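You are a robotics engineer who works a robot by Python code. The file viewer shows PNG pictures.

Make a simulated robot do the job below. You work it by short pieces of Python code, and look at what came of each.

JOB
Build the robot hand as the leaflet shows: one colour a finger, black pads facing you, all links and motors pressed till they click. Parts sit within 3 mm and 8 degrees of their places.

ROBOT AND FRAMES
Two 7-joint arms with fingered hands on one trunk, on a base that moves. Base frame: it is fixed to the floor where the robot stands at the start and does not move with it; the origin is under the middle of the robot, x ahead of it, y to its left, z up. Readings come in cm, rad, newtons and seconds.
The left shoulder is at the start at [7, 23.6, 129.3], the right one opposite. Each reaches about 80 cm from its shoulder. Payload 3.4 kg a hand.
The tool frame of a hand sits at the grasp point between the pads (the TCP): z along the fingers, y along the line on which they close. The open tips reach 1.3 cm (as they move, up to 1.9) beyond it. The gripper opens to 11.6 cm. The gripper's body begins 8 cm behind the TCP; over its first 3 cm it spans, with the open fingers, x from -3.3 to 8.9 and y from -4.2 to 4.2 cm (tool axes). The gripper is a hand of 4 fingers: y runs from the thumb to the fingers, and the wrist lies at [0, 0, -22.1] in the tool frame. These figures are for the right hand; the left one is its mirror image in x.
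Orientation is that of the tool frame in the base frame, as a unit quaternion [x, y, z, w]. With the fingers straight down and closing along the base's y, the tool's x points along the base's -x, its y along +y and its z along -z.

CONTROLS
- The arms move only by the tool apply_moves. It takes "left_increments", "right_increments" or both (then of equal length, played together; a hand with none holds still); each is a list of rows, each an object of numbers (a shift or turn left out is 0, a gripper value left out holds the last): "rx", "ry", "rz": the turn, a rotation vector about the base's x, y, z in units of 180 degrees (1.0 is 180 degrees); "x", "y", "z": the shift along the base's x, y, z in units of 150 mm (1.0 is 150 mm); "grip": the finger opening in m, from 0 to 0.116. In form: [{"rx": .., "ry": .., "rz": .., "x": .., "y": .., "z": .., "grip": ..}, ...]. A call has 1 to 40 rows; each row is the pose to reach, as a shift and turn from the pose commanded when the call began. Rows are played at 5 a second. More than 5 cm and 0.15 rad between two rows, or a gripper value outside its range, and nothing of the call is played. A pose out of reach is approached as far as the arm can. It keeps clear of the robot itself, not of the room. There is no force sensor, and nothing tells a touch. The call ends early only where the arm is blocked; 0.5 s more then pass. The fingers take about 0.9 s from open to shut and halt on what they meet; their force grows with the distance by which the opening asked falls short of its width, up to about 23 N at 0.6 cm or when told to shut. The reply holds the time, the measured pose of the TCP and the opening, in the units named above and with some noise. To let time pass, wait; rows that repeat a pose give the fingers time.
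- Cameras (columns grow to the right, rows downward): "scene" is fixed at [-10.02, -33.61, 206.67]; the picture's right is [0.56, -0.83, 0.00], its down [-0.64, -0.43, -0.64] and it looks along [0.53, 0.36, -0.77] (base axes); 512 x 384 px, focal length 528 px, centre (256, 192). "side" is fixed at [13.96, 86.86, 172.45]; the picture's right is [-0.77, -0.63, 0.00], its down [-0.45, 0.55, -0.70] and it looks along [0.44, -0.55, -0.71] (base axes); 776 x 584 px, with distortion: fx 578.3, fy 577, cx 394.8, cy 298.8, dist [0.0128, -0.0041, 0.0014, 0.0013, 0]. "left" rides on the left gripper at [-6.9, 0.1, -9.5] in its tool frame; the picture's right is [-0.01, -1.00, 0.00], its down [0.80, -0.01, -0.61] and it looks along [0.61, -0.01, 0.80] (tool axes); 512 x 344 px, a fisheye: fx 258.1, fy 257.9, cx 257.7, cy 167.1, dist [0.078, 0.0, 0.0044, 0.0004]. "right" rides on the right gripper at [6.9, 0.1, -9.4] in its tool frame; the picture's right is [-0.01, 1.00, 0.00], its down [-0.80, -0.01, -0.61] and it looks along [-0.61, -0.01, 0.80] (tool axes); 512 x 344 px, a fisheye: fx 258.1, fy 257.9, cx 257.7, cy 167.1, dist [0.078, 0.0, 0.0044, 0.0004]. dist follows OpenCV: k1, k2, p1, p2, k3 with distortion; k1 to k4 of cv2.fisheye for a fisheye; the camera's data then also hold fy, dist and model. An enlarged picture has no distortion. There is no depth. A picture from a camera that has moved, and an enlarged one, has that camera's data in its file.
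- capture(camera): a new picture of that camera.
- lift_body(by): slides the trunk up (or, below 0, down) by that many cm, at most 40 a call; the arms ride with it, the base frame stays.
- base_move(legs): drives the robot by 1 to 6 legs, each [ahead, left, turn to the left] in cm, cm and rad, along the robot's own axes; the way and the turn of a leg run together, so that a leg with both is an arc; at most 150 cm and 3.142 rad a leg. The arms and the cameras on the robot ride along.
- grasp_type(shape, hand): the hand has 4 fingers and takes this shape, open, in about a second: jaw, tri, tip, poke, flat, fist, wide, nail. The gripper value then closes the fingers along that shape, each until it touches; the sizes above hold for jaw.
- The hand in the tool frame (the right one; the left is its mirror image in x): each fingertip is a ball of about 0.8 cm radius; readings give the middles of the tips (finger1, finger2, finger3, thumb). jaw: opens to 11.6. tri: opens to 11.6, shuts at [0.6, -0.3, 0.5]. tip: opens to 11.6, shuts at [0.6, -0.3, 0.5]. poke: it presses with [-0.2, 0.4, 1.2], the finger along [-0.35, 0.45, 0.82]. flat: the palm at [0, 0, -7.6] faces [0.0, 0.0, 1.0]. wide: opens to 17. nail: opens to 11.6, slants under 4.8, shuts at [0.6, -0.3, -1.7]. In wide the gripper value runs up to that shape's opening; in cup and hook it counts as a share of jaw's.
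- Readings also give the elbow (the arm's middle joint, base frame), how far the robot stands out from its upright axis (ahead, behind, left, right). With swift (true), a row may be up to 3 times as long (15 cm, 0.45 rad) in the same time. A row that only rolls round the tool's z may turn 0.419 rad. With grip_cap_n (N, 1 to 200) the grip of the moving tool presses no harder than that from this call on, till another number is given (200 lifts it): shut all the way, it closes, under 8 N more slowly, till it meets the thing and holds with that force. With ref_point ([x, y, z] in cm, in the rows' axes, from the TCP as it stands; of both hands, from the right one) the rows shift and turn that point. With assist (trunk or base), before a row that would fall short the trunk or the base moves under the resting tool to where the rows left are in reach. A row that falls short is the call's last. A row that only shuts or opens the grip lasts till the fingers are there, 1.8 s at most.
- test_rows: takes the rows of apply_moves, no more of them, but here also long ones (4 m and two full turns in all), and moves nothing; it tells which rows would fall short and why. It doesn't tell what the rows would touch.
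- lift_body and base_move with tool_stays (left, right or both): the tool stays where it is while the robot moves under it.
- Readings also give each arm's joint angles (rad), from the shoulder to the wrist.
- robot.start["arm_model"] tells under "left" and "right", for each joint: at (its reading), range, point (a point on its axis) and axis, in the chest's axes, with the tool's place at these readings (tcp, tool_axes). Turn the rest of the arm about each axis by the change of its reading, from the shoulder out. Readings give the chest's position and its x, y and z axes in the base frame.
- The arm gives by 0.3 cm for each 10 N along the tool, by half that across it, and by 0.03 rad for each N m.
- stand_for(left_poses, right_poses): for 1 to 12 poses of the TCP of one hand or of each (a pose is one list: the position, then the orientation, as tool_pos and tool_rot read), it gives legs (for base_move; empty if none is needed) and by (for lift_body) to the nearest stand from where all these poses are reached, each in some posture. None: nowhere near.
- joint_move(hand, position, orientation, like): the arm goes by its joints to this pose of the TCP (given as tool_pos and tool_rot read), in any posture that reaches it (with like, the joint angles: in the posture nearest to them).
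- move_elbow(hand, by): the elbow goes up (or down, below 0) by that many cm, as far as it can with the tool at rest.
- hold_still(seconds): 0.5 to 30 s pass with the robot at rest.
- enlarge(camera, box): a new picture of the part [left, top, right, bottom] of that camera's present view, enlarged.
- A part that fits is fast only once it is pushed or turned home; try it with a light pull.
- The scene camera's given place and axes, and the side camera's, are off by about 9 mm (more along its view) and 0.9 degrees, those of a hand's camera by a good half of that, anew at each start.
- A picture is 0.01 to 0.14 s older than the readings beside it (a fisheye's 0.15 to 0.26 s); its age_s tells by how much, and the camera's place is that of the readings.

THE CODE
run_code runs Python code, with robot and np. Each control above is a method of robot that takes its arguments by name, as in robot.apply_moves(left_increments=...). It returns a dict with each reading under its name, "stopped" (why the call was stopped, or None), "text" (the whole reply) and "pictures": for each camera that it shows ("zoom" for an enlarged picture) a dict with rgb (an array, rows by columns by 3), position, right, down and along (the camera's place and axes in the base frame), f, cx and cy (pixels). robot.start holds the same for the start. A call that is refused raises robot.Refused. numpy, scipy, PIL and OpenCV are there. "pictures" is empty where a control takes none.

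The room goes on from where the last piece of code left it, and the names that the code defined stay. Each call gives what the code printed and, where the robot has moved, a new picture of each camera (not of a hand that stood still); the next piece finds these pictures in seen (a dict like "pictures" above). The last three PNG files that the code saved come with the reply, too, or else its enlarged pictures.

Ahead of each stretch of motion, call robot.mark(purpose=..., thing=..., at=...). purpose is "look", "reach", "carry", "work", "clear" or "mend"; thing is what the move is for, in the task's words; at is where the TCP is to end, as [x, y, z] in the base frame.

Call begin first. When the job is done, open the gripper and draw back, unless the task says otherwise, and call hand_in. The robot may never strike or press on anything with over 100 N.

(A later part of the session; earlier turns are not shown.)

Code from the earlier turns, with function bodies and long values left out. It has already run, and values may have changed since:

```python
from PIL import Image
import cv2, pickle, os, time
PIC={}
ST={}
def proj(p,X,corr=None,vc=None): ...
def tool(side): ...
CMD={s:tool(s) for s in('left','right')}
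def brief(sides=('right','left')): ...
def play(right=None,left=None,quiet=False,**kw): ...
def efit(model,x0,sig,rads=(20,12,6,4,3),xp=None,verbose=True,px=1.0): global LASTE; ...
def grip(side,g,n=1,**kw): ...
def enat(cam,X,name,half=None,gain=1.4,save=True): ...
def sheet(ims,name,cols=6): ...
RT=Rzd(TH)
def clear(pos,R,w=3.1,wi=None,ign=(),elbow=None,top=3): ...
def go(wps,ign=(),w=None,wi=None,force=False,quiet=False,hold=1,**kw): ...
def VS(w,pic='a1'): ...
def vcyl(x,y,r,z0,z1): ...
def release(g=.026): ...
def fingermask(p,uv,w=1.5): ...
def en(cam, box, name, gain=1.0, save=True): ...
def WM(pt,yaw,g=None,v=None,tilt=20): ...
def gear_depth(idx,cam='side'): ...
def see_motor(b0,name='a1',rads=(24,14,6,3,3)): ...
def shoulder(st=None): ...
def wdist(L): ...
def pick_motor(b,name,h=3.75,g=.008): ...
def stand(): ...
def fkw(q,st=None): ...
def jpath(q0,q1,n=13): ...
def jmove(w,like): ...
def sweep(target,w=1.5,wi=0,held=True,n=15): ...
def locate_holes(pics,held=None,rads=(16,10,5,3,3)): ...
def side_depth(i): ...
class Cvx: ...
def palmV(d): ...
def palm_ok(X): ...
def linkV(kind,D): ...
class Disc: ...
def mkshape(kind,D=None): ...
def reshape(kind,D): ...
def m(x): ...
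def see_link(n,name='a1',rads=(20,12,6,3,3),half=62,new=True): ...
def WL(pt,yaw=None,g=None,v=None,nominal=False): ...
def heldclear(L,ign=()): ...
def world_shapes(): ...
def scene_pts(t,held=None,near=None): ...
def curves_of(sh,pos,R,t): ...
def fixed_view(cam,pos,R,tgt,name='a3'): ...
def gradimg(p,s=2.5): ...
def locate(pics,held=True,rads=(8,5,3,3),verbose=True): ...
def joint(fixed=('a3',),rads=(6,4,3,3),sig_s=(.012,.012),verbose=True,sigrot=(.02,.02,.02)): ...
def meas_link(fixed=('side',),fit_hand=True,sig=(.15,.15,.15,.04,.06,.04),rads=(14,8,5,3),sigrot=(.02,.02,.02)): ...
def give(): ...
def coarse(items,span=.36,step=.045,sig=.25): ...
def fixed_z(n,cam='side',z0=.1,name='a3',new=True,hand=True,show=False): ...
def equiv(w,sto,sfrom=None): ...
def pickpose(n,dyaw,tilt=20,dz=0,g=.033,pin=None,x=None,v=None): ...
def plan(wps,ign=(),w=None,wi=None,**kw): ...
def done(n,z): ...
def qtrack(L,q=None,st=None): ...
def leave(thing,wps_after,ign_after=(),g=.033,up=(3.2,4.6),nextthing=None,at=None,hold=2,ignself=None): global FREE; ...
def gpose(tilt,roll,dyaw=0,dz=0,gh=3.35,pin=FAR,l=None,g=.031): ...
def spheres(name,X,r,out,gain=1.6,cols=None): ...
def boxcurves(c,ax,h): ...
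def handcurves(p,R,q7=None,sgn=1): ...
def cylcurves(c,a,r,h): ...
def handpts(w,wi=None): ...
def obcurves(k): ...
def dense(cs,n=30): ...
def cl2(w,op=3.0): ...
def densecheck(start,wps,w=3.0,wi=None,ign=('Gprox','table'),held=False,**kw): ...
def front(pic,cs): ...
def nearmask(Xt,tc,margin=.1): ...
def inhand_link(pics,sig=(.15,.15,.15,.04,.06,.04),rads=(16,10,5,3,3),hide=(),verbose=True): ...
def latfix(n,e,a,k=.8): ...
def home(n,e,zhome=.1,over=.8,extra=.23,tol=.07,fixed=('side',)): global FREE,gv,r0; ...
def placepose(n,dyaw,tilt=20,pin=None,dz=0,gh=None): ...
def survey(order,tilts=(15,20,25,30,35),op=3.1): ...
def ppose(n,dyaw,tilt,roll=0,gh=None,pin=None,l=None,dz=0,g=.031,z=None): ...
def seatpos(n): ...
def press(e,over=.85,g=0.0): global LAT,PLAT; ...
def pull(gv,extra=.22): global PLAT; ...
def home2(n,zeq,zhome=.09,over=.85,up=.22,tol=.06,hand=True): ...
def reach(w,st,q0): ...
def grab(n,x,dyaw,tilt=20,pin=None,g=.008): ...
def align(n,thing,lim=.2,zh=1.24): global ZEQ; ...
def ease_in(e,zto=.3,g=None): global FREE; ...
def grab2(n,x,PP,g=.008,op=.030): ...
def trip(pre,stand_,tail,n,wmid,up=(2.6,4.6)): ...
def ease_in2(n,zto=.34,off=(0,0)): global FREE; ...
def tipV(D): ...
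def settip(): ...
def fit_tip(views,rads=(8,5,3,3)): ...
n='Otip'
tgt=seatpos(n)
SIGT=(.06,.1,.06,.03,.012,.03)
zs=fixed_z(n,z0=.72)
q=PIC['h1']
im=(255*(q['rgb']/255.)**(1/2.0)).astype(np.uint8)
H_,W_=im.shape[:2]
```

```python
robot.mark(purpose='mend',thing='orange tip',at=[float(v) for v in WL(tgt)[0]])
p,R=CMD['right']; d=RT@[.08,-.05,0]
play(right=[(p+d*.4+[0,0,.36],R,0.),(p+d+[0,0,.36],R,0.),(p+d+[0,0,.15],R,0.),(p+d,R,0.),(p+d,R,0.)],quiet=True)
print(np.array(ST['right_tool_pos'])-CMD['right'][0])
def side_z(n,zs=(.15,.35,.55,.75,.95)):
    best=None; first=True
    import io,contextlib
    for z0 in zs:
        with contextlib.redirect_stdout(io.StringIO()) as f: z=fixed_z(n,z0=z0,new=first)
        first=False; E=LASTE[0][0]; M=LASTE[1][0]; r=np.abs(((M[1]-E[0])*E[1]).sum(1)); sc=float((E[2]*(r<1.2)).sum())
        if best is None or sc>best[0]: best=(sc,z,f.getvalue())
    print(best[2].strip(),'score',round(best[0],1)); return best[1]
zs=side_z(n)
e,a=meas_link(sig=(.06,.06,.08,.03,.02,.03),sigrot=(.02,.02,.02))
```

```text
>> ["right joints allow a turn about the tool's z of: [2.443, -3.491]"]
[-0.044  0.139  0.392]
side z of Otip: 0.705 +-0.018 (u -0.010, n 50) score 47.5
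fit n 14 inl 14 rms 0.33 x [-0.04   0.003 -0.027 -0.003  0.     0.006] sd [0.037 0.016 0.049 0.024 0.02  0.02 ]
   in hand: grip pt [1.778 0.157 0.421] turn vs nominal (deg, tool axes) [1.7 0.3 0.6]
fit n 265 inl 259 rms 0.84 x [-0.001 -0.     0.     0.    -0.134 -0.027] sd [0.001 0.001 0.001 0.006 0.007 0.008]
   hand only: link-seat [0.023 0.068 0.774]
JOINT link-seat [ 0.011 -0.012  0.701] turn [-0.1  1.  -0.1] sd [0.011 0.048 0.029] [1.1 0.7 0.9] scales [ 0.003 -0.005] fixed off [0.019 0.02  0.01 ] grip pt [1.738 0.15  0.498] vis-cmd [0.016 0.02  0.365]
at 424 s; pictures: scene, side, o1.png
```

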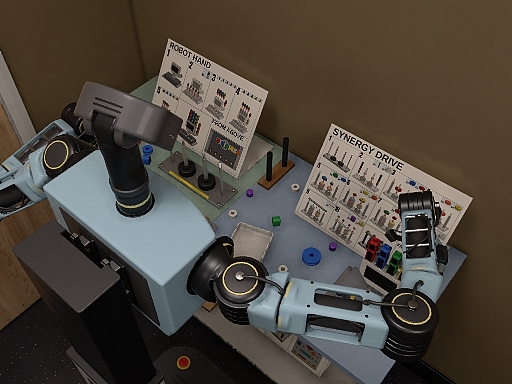

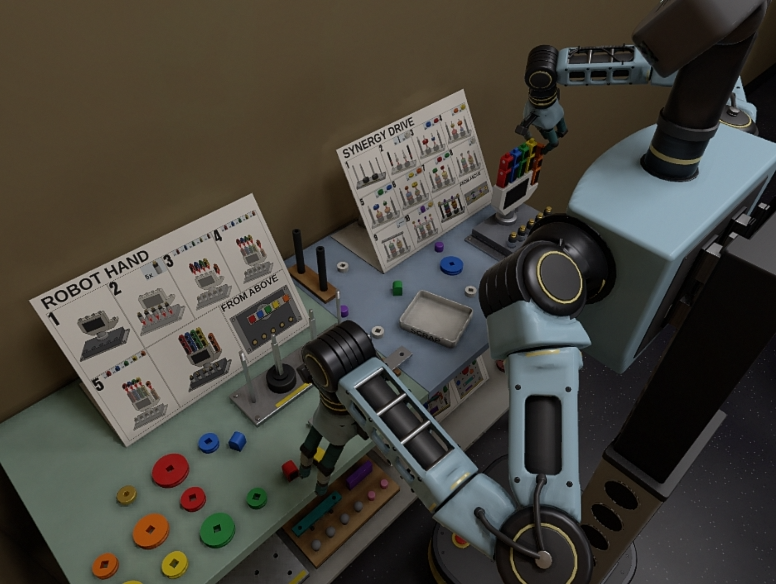

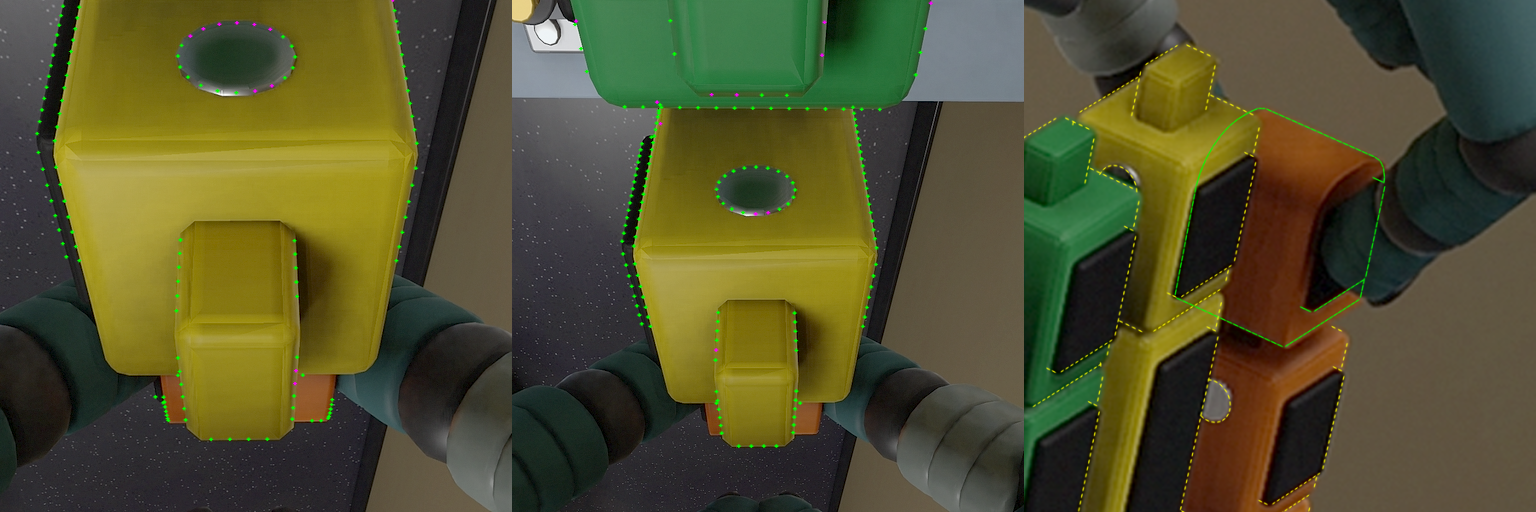

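```python
robot.mark(purpose='work',thing='orange tip',at=[float(v) for v in WL(tgt)[0]])
p,R=CMD['right']; z_=R[:,2]; cf=.015*np.array([0,0,-1.])+.015*z_*(-z_[2]); lat=np.r_[cf[:2]/-cf[2],0]; print(lat)
d=lat*.3+[0,0,-.42]
play(right=[(p+d*.5,R,0.),(p+d,R,0.),(p+d,R,0.)],quiet=True)
print(np.array(ST['right_tool_pos'])-CMD['right'][0])
zs=side_z(n); im=fixed_view('side',seatpos(n)+[0,0,zs],RT,seatpos(n)); en('right',[185,25,325,175],'p1',save=False)
sheet([im,cv2.resize((255*(PIC['p1']['rgb']/255.)**(1/1.4)).astype(np.uint8),(512,512))],'o1',cols=2)
```

```text
[-0.01  -0.189  0.   ]
>> ["right joints allow a turn about the tool's z of: [2.443, -3.491]"]
[0.049 0.155 0.672]
side z of Otip: 0.557 +-0.019 (u -0.010, n 44) score 41.9
at 424 s; pictures: scene, side, o1.png
```

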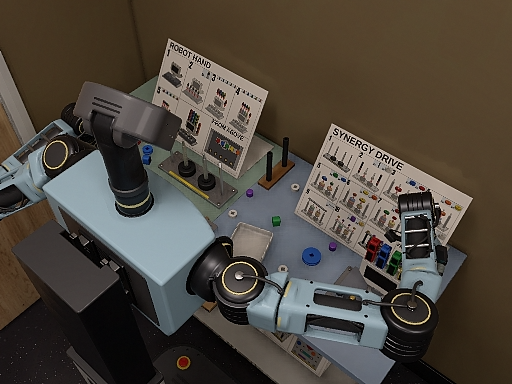

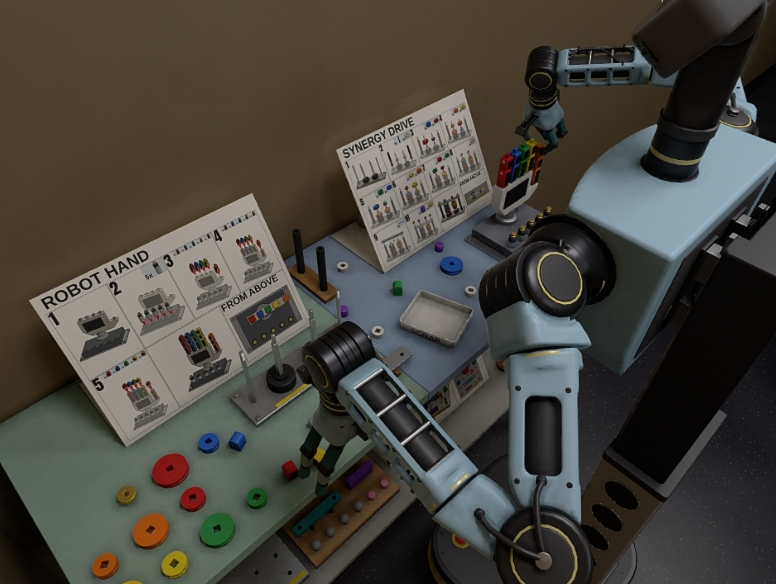

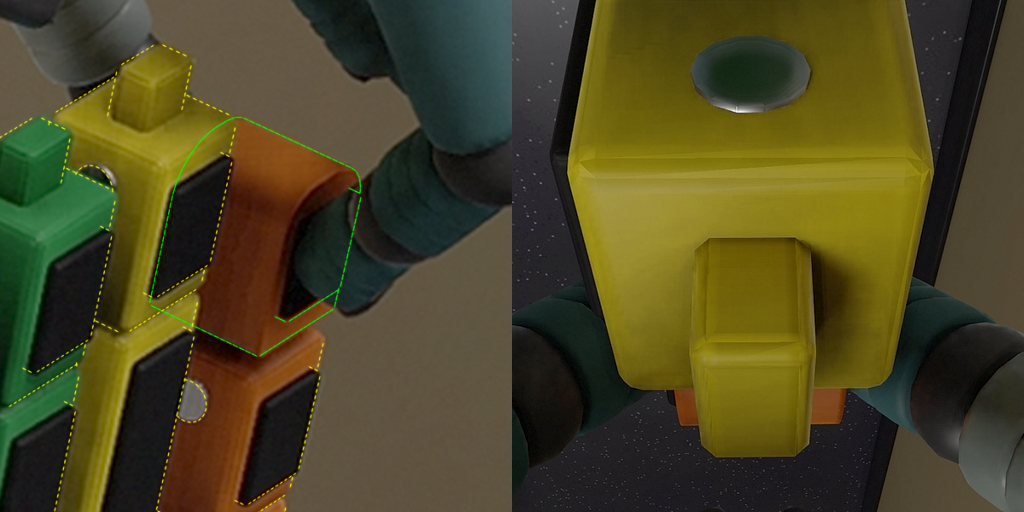

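```python
brief(('right',)); p,R=tool('right'); print(clear(p,R,1.8,0,top=6))
enat('side',seatpos(n)+[0,3,5],'o1',gain=1.8,half=50); enat('scene',seatpos(n)+[0,3,3],'o2',gain=1.6)
r=robot.capture(camera='right'); Image.fromarray(r['pictures']['right']['rgb']).resize((1024,688),Image.LANCZOS).save('o3.png')
```

```text
right pos [ 64.44 -31.67 100.89] err [0.05 0.16 0.67] roterr deg [ 0.02 -0.31  0.12] w 1.69 
   tips [[1.9, 1.69, 0.39], [-1.95, 0.53, 0.1], [-1.93, -0.55, 0.0], [1.89, -1.6, 0.4]] 
   q [1.677, 1.215, -1.855, 1.717, 1.232, -1.559, 0.511] elbow [36.24, -32.15, 127.07]
t 424.2 base [22.34, 17.31, -0.104] chest [22.05, 17.73, 126.5] stopped None
[(1.07, 'Omid', 'near'), (1.86, 'Ymid', 'near'), (2.02, 'Yprox', 'near'), (2.73, 'Bmid', 'cam'), (2.97, 'Gmid', 'cam'), (3.62, 'Rmid', 'cam')]
at 424 s; pictures: o1.png, o2.png, o3.png
```

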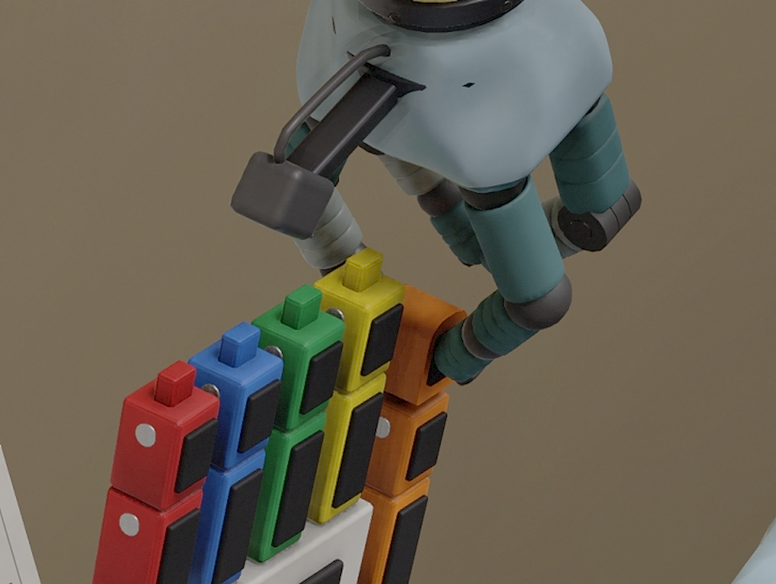

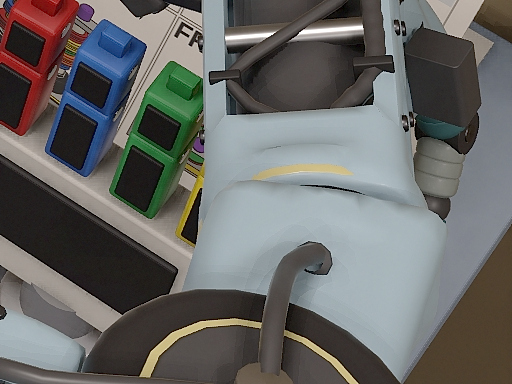

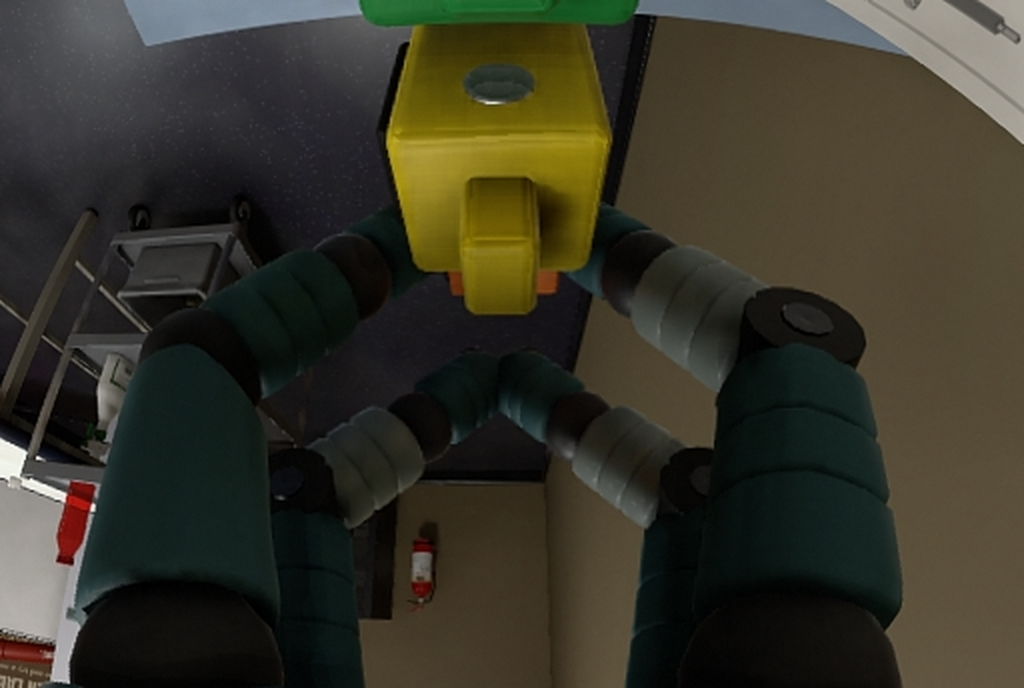

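```python
robot.mark(purpose='mend',thing='orange tip',at=[float(v) for v in WL(tgt)[0]])
p,R=CMD['right']; d=-lat*.3+[0,0,.6]
play(right=[(p+d*.5,R,0.),(p+d,R,0.),(p+d,R,0.)],quiet=True)
print('unloaded',np.array(ST['right_tool_pos'])-CMD['right'][0]); z_a=side_z(n); im0=fixed_view('side',seatpos(n)+[0,0,z_a],RT,seatpos(n))
release(.029); print(ST['right_width'],ST['right_fingertips'],np.array(ST['right_tool_pos'])-CMD['right'][0])
zs=side_z(n); im=fixed_view('side',seatpos(n)+[0,0,zs],RT,seatpos(n)); en('right',[185,25,325,175],'p1',save=False)
sheet([im0,im,cv2.resize((255*(PIC['p1']['rgb']/255.)**(1/1.4)).astype(np.uint8),(512,512))],'o1',cols=3)
```

```text
>> ["right joints allow a turn about the tool's z of: [2.443, -3.491]"]
unloaded [ 0.036 -0.021  0.142]
side z of Otip: 0.569 +-0.018 (u -0.014, n 49) score 45.4
>> ["right joints allow a turn about the tool's z of: [2.443, -3.491]"]
2.73 [[1.89, 2.35, 0.47], [-2.02, 2.16, 0.45], [-1.92, -2.22, 0.41], [1.9, -2.23, 0.53]] [ 0.036 -0.081  0.162]
side z of Otip: 0.572 +-0.019 (u -0.018, n 50) score 46.9
at 426 s; pictures: scene, right, side, o1.png
```

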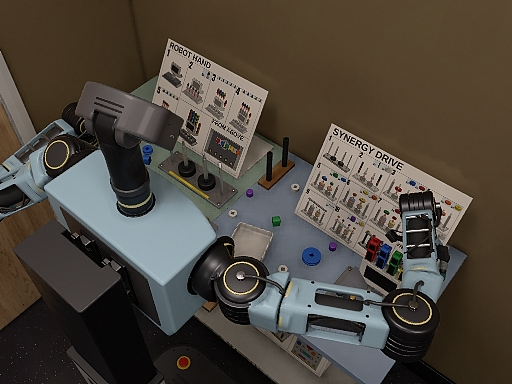

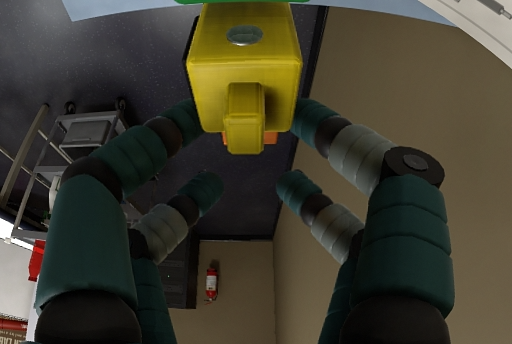

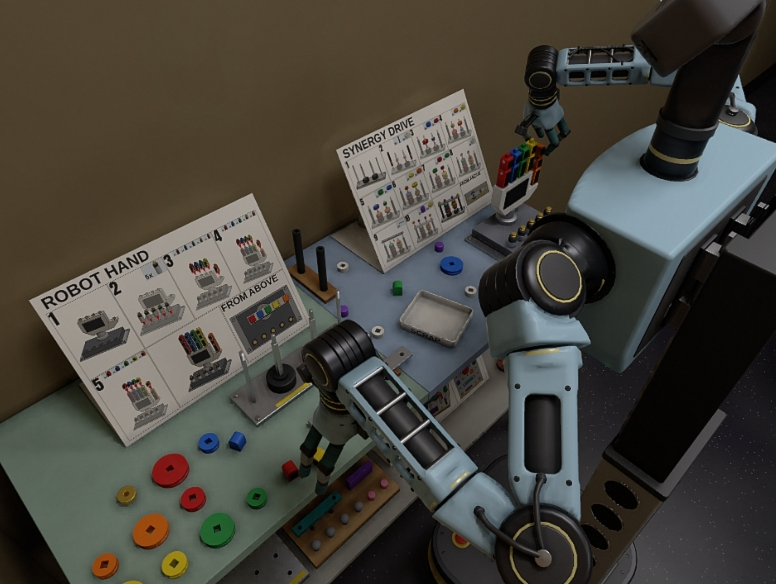

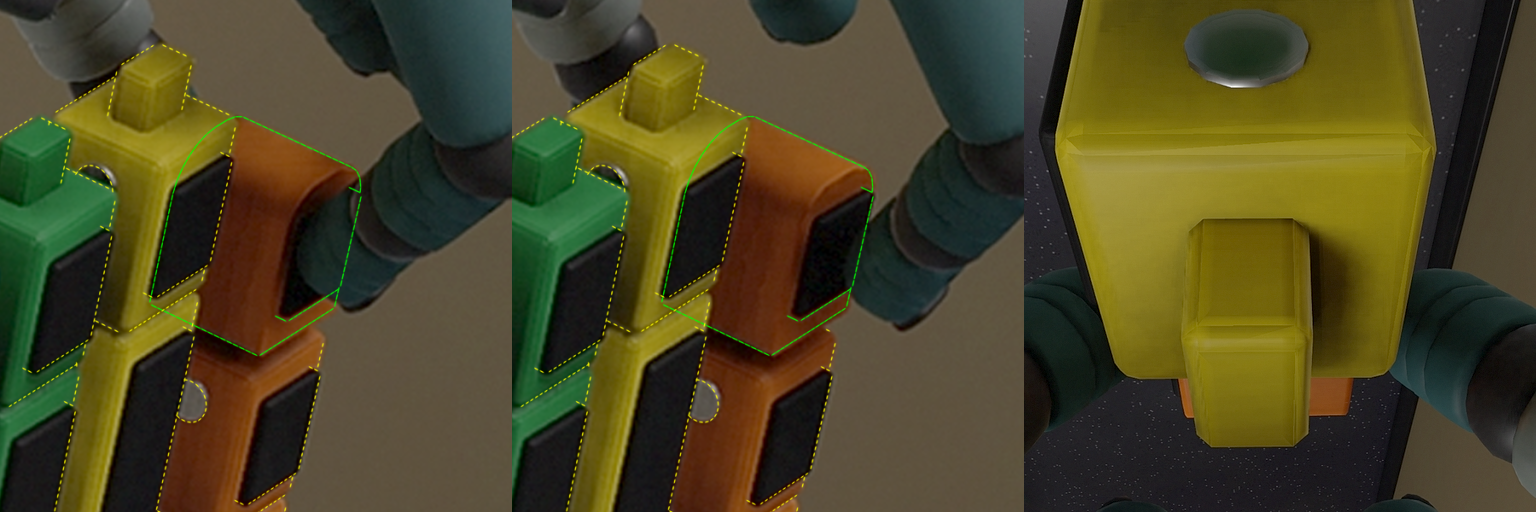

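```python
robot.mark(purpose='work',thing='orange tip',at=[float(v) for v in WL(tgt)[0]])
p,R=CMD['right']; play(right=[(p+[0,0,.05],R,.029),(p+[0,0,.05],R,.008)],quiet=True); grip('right',0.,1,quiet=True)
R00=np.array(ST['right_tool_pos'])-CMD['right'][0]; print(ST['right_width'],ST['right_fingertips'],R00); P00=CMD['right'][0].copy(); Z00=side_z(n)
def push_to(zeq,zexp):
    """command the height zeq (as if free), the part being expected at zexp"""
    p,R=CMD['right']; t=P00+[0,0,zeq-Z00]+lat*.9*max(0,zexp-zeq)
    play(right=[(p+(t-p)*f,R,0.) for f in(.35,.7,1,1)],quiet=True)
    g=np.array(ST['right_tool_pos'])-CMD['right'][0]-R00; zs=side_z(n); print('give',g,'-> slip',round(zs-(zeq+g[2]),2),'w',ST['right_width'],ST['right_fingertips'])
    im=fixed_view('side',seatpos(n)+[0,0,zs],RT,seatpos(n)); en('right',[185,25,325,175],'p1',save=False)
    sheet([im,cv2.resize((255*(PIC['p1']['rgb']/255.)**(1/1.4)).astype(np.uint8),(512,512))],'o1',cols=2); return zs
zs=push_to(-.7,.3)
```

```text
>> ["right joints allow a turn about the tool's z of: [2.443, -3.491]"]
>> ["right joints allow a turn about the tool's z of: [2.443, -3.491]"]
1.46 [[1.92, 1.65, 0.55], [-1.88, 0.57, 0.07], [-1.86, -0.37, 0.16], [1.93, -1.57, 0.42]] [-0.004 -0.101  0.072]
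side z of Otip: 0.569 +-0.018 (u -0.006, n 52) score 43.6
>> ["right joints allow a turn about the tool's z of: [2.443, -3.491]"]
side z of Otip: 0.172 +-0.022 (u 0.009, n 25) score 21.0
give [-0.021  0.23   0.659] -> slip 0.21 w 1.48 [[1.91, 1.59, 0.37], [-1.88, 0.57, 0.07], [-1.86, -0.37, 0.16], [1.93, -1.57, 0.42]]
at 429 s; pictures: scene, right, side, o1.png
```

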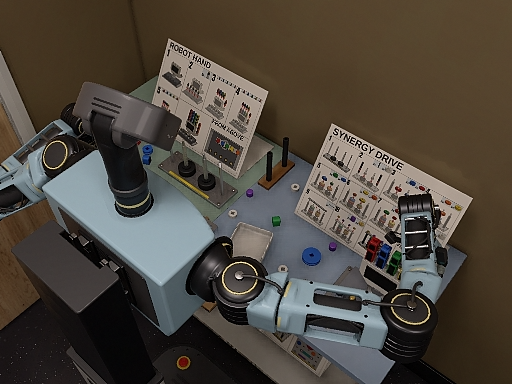

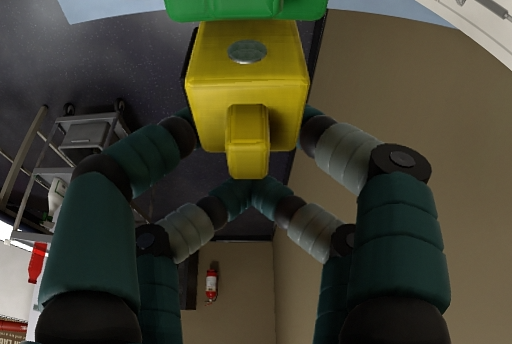

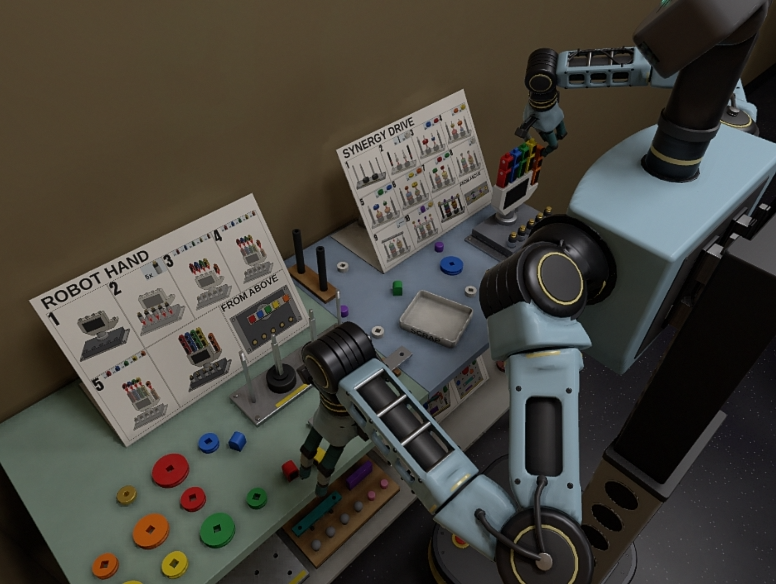

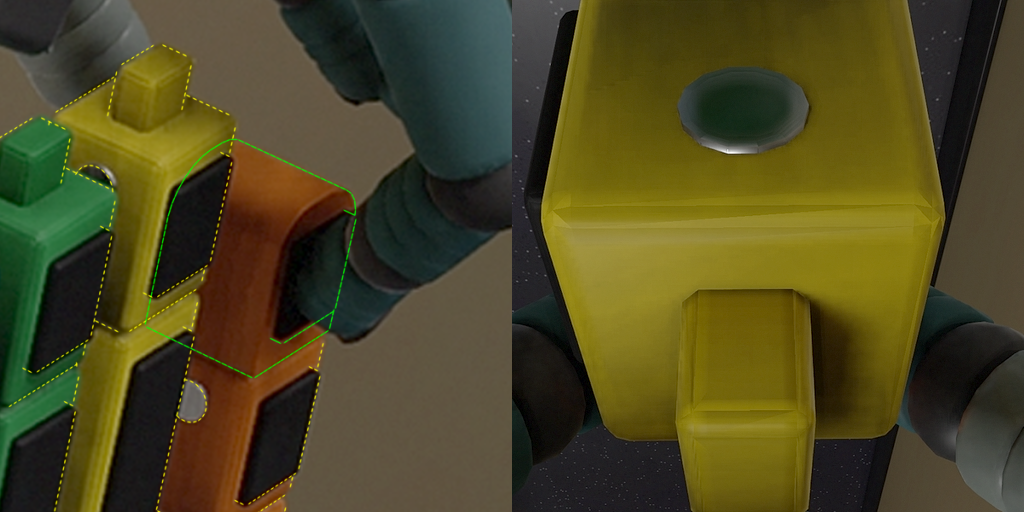

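```python
zA=zs; imA=PIC['a3']['rgb'].copy()
zs=push_to(-1.05,0.0)
def gapview(n,name='h1',out='o2',half=60,dz=.3):
    enat('side',seatpos(n)+[0,0,dz],name,save=False); q=PIC[name]; im=(255*(q['rgb']/255.)**(1/2.0)).astype(np.uint8); H_,W_=im.shape[:2]
    im=cv2.resize(im[H_//2-half:H_//2+half,W_//2-half:W_//2+half],None,fx=6,fy=6,interpolation=cv2.INTER_CUBIC)
    if out: Image.fromarray(im).save(out+'.png')
    return im
gapview(n);
```

```text
>> ["right joints allow a turn about the tool's z of: [2.443, -3.491]"]
side z of Otip: 0.146 +-0.023 (u 0.007, n 22) score 21.0
give [0.079 0.329 1.049] -> slip 0.15 w 1.52 [[1.87, 1.68, 0.37], [-1.88, 0.57, 0.07], [-1.86, -0.37, 0.16], [1.93, -1.57, 0.42]]
at 430 s; pictures: scene, side, o1.png, o2.png
```

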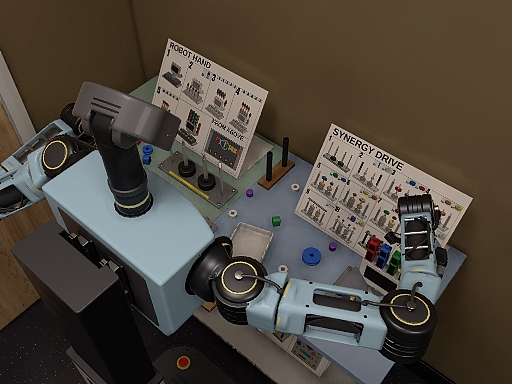

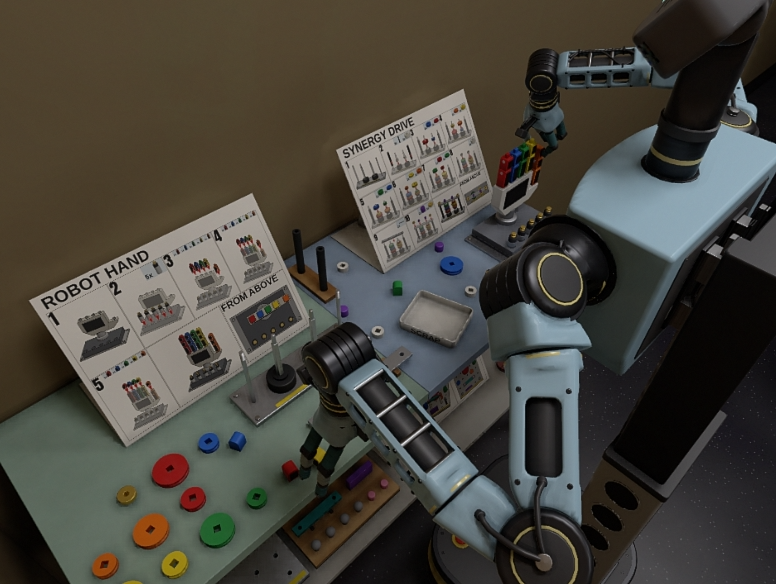

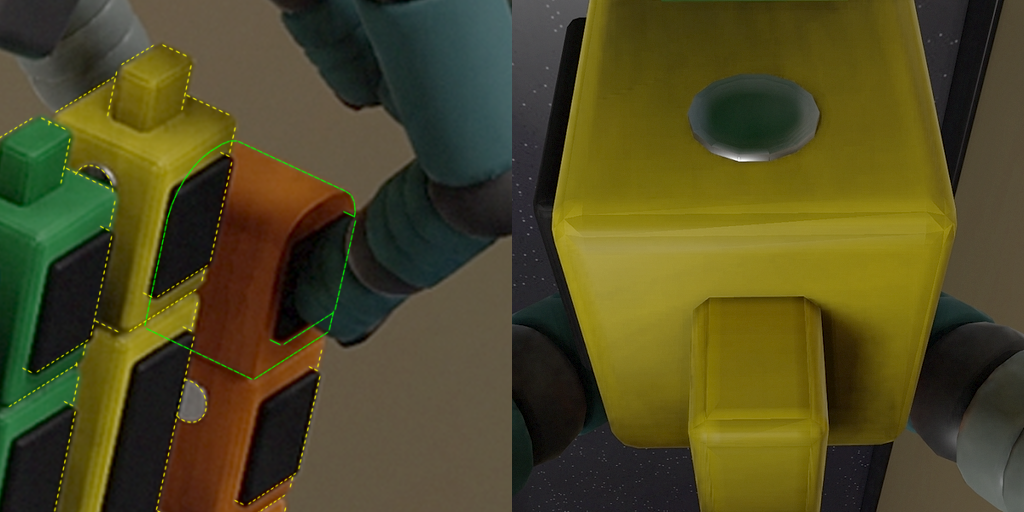

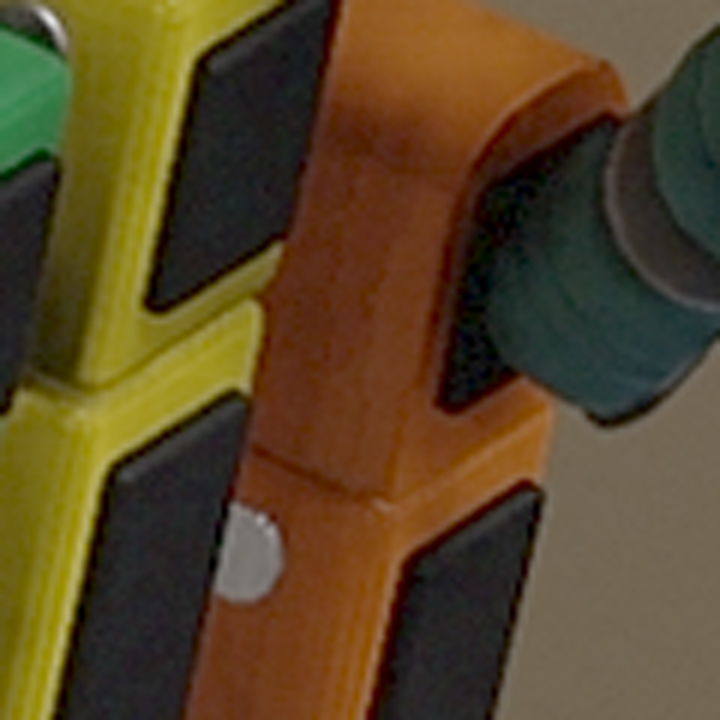

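```python
zs=push_to(.27,0.0); gapview(n);
```

```text
>> ["right joints allow a turn about the tool's z of: [2.443, -3.491]"]
side z of Otip: 0.190 +-0.023 (u 0.015, n 25) score 23.0
give [ 0.07  -0.07  -0.041] -> slip -0.04 w 1.5 [[1.91, 1.74, 0.54], [-1.88, 0.57, 0.07], [-1.86, -0.37, 0.16], [1.93, -1.57, 0.42]]
at 431 s; pictures: scene, side, o1.png, o2.png
```

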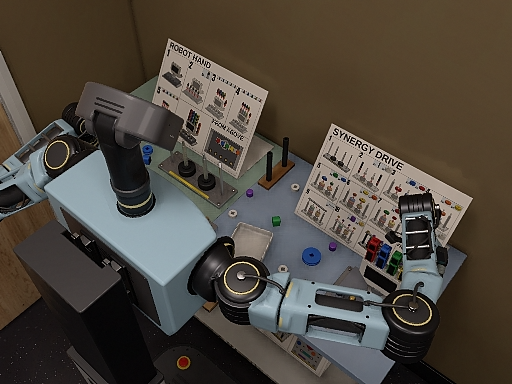

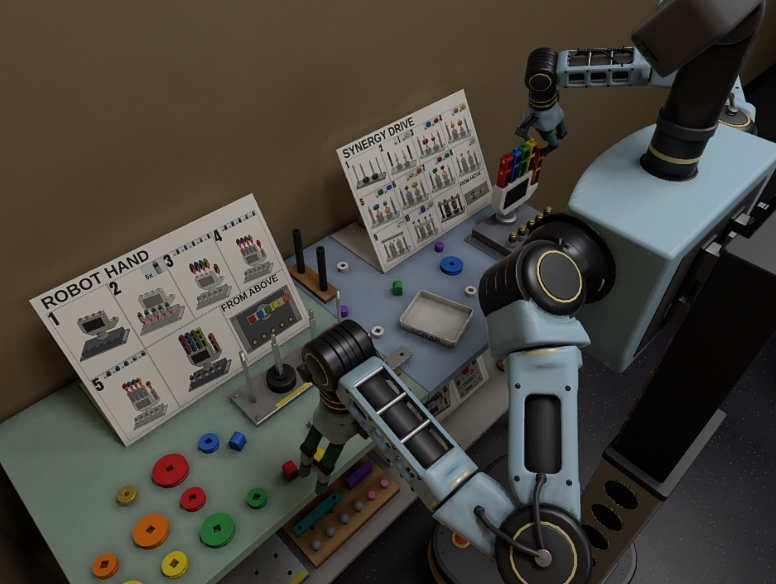

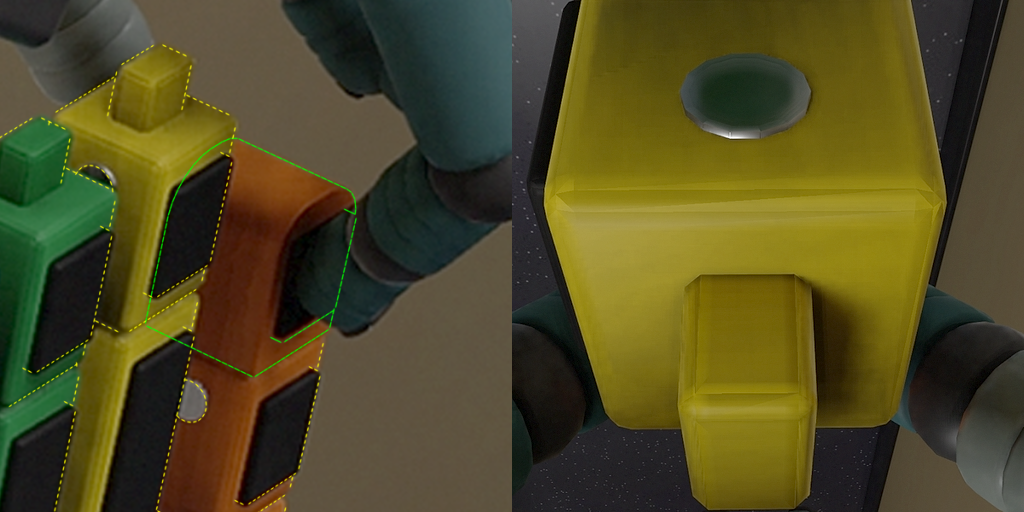

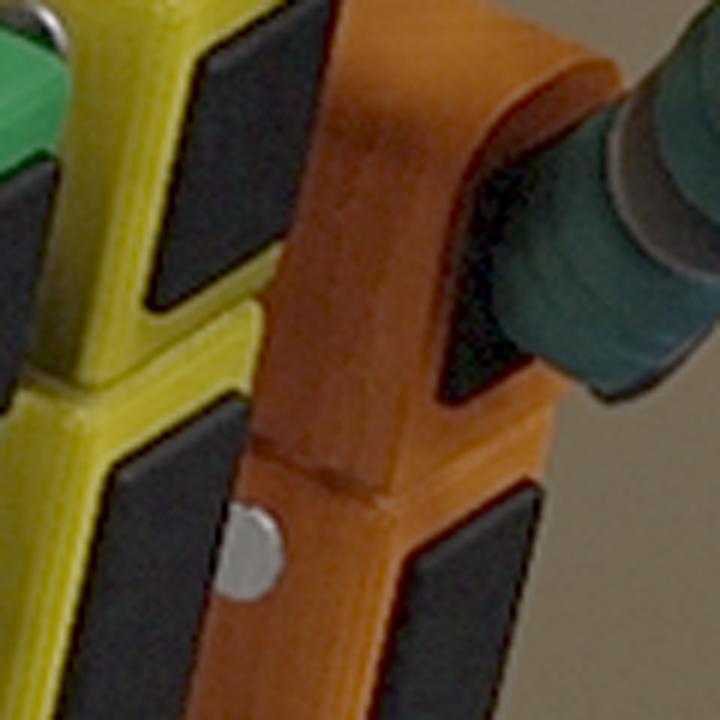

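```python
now=PIC['a3']; qa=dict(now); qa['rgb']=imA; PIC['aA']={k:v for k,v in qa.items() if not isinstance(k,tuple) and not str(k).startswith('_')}
print([k for k in now if not isinstance(k,tuple)])
def shift(a,b,box):
    x0,y0,x1,y1=box; g=lambda im: cv2.GaussianBlur(im.astype(np.float32).sum(2),(0,0),1.0)[y0:y1,x0:x1]
    w=np.eye(2,3,dtype=np.float32); cc,w=cv2.findTransformECC(g(a),g(b),w,cv2.MOTION_TRANSLATION,(3,200,1e-6),None,1); return w[:,2].round(2),round(cc,3)
tg=seatpos('Otip')
for nm,X in (('tip top',tg+RT@[-.3,0,2.7]),('tip pad corner',tg+RT@[-1.2,.7,.7]),('mid pad top',tg+RT@[-1.2,0,-.45]),('mid pad bottom',tg+RT@[-1.2,0,-2.3]),('prox pad top',tg+RT@[-1.2,0,-3.4]),('Y mid tab',seatpos('Ytip')+[0,0,.7])):
    u,v=proj(now,X)[0].astype(int); print(nm,shift(imA,now['rgb'],(u-14,v-12,u+14,v+12)))
print('px per cm in z',proj(now,tg+[0,0,1])[0]-proj(now,tg)[0])
fixed_z('Omid',z0=.135); fixed_z('Oprox',z0=.09)
```

```text
['position', 'right', 'down', 'along', 'f', 'cx', 'cy', 'age_s', 'rgb', 'cam']
tip top (array([-0.6 , -0.09], dtype=float32), 0.995)
tip pad corner (array([ 0.21, -0.56], dtype=float32), 0.984)
mid pad top (array([ 0.08, -0.02], dtype=float32), 0.997)
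mid pad bottom (array([ 0.08, -0.07], dtype=float32), 0.999)
prox pad top (array([ 0.05, -0.04], dtype=float32), 0.999)
Y mid tab (array([ 0.28, -0.3 ], dtype=float32), 0.922)
px per cm in z [  4.812 -21.823]
   side z of Omid: 0.133 +-0.028 (u -0.003, n 58)
   side z of Oprox: 0.103 +-0.037 (u 0.009, n 47)
at 431 s; pictures: 964_zoom.png, 965_zoom.png
```

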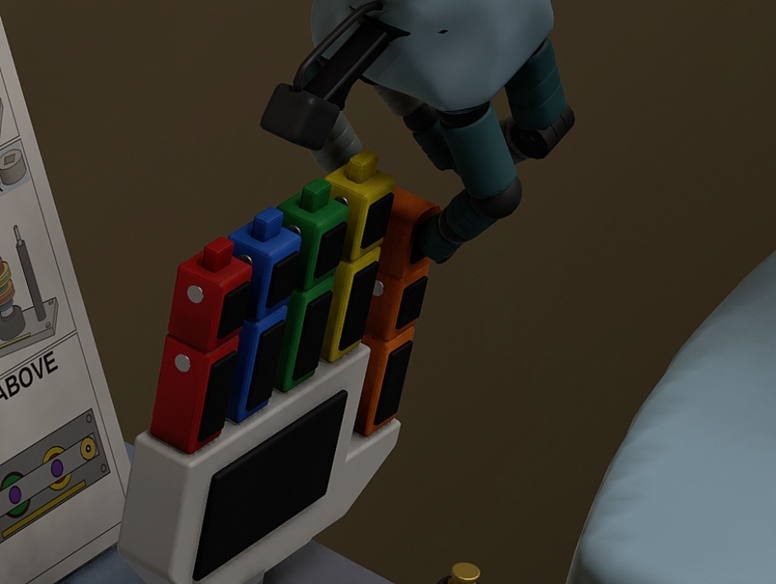

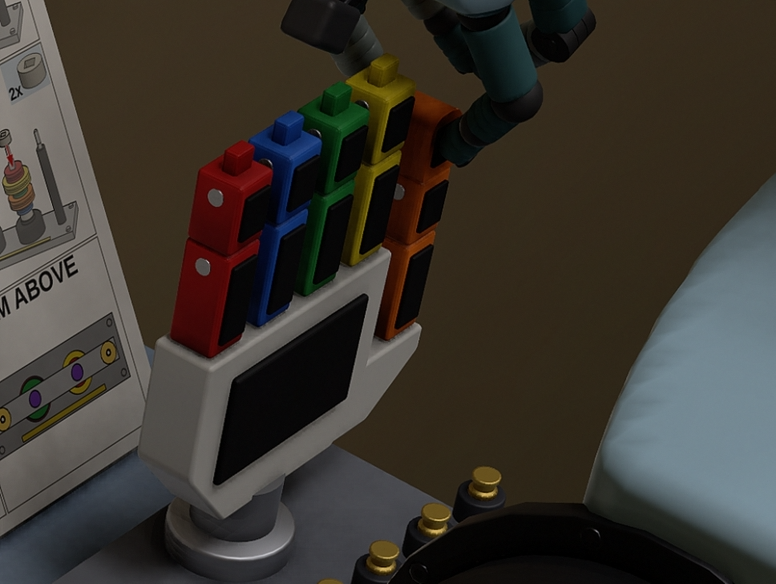

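```python
enat('side',tg+[0,0,1.5],'a3',save=False); imB=PIC['a3']['rgb'].copy()
zs=push_to(.44,0.0); now=PIC['a3']
def shifts(a,b,n):
    tg=seatpos(n); out={}
    for nm,X in (('pad corner',tg+RT@[-1.2,.7,.7]),('below',tg+RT@[-1.2,0,-.45])):
        u,v=proj(PIC['a3'],X)[0].astype(int); s,c=shift(a,b,(u-12,v-10,u+10,v+12)); out[nm]=(s/21.8*[1,-1]).round(3)
    return out
print(shifts(imB,now['rgb'],n)); imC=now['rgb'].copy(); gapview(n);
```

```text
>> ["right joints allow a turn about the tool's z of: [2.443, -3.491]"]
side z of Otip: 0.238 +-0.020 (u -0.002, n 45) score 36.6
give [ 0.     0.02  -0.251] -> slip 0.05 w 1.49 [[1.91, 1.74, 0.54], [-1.88, 0.57, 0.07], [-1.86, -0.37, 0.16], [1.93, -1.57, 0.42]]
{'pad corner': array([-0.002,  0.059]), 'below': array([ 0.001, -0.004])}
at 432 s; pictures: scene, side, o1.png, o2.png
```

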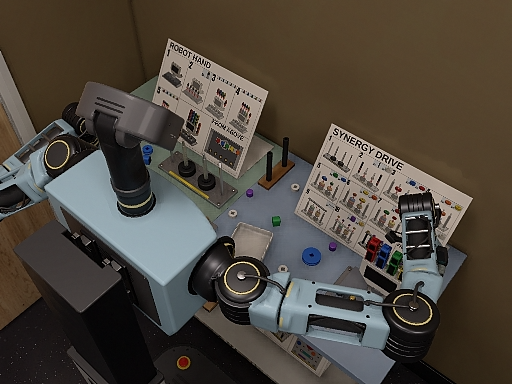

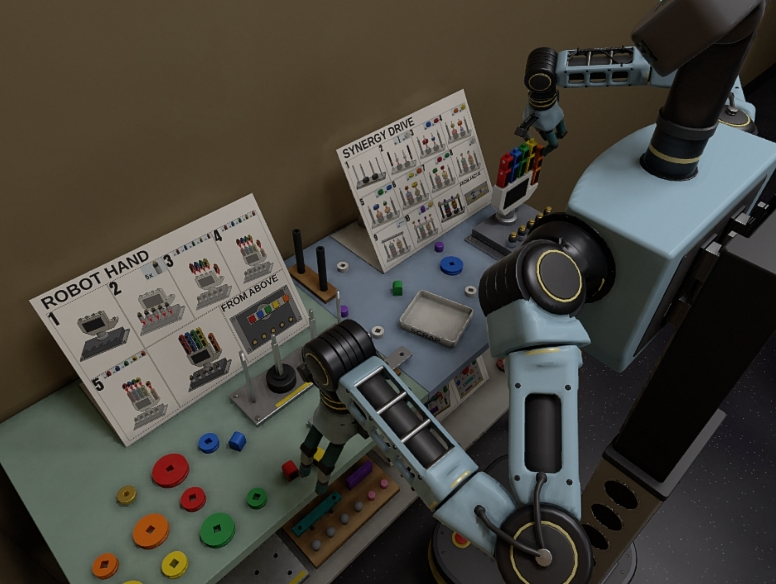

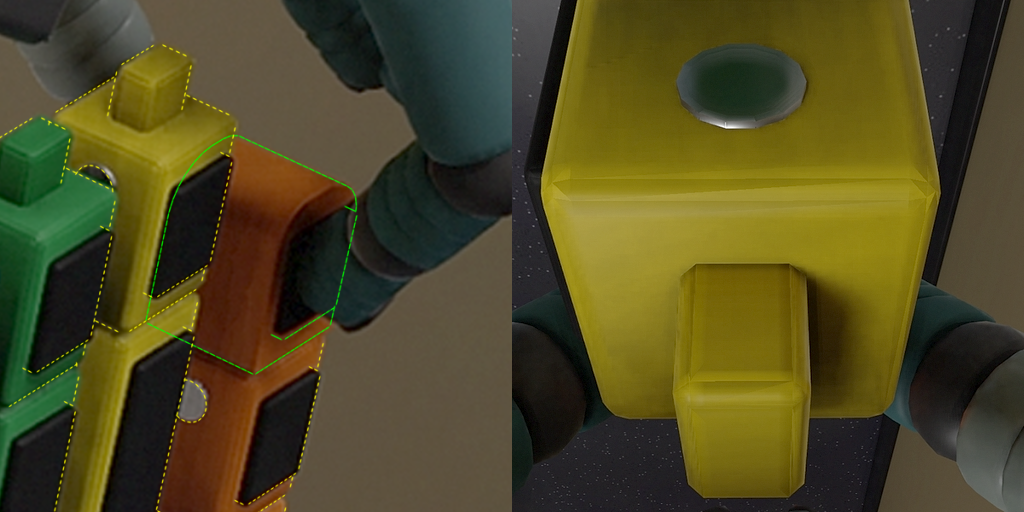

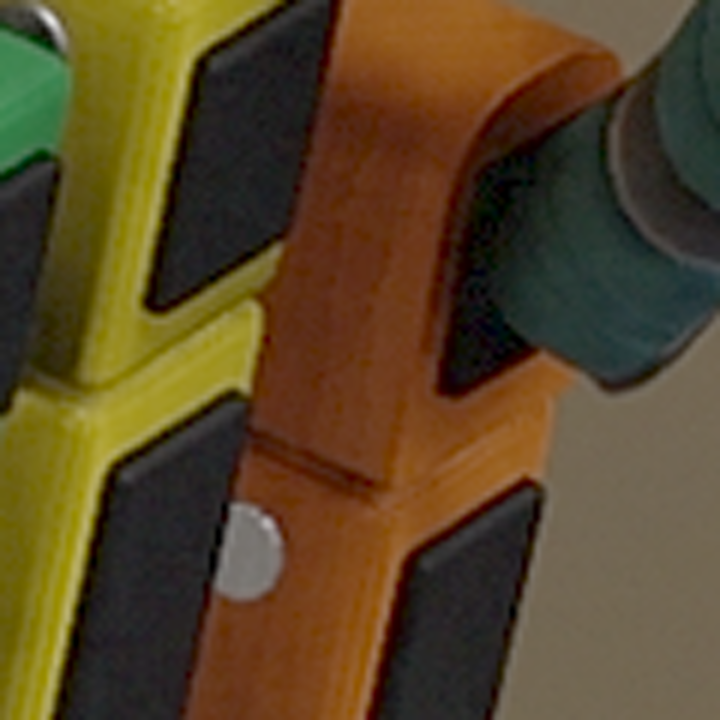

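```python
robot.mark(purpose='mend',thing='orange tip',at=[float(v) for v in WL(tgt+[0,0,1.4])[0]])
def lift_to(zeq,k=3):
    p,R=CMD['right']; t=P00+[0,0,zeq-Z00]
    play(right=[(p+(t-p)*f,R,0.) for f in list(np.linspace(1/k,1,k))+[1]],quiet=True)
    g=np.array(ST['right_tool_pos'])-CMD['right'][0]-R00; zs=side_z(n,zs=np.arange(.15,1.7,.2)); print('zeq',zeq,'give',g,shifts(imB,PIC['a3']['rgb'],'Omid') if False else '')
    zm=fixed_z('Omid',z0=.135); return zs,zm
zs,zm=lift_to(.72)
if zm<.18 and zs>.3: zs,zm=lift_to(1.45,4)
gapview(n);
```

```text
>> ["right joints allow a turn about the tool's z of: [2.443, -3.491]"]
side z of Otip: 0.523 +-0.019 (u -0.005, n 46) score 40.0
zeq 0.72 give [ 0.07   0.13  -0.231] 
   side z of Omid: 0.127 +-0.027 (u -0.003, n 58)
>> ["right joints allow a turn about the tool's z of: [2.443, -3.491]"]
side z of Otip: 1.514 +-0.019 (u 0.006, n 61) score 42.9
zeq 1.45 give [-0.06   0.05   0.019] 
   side z of Omid: 0.135 +-0.024 (u -0.012, n 67)
at 434 s; pictures: scene, right, side, o2.png
```

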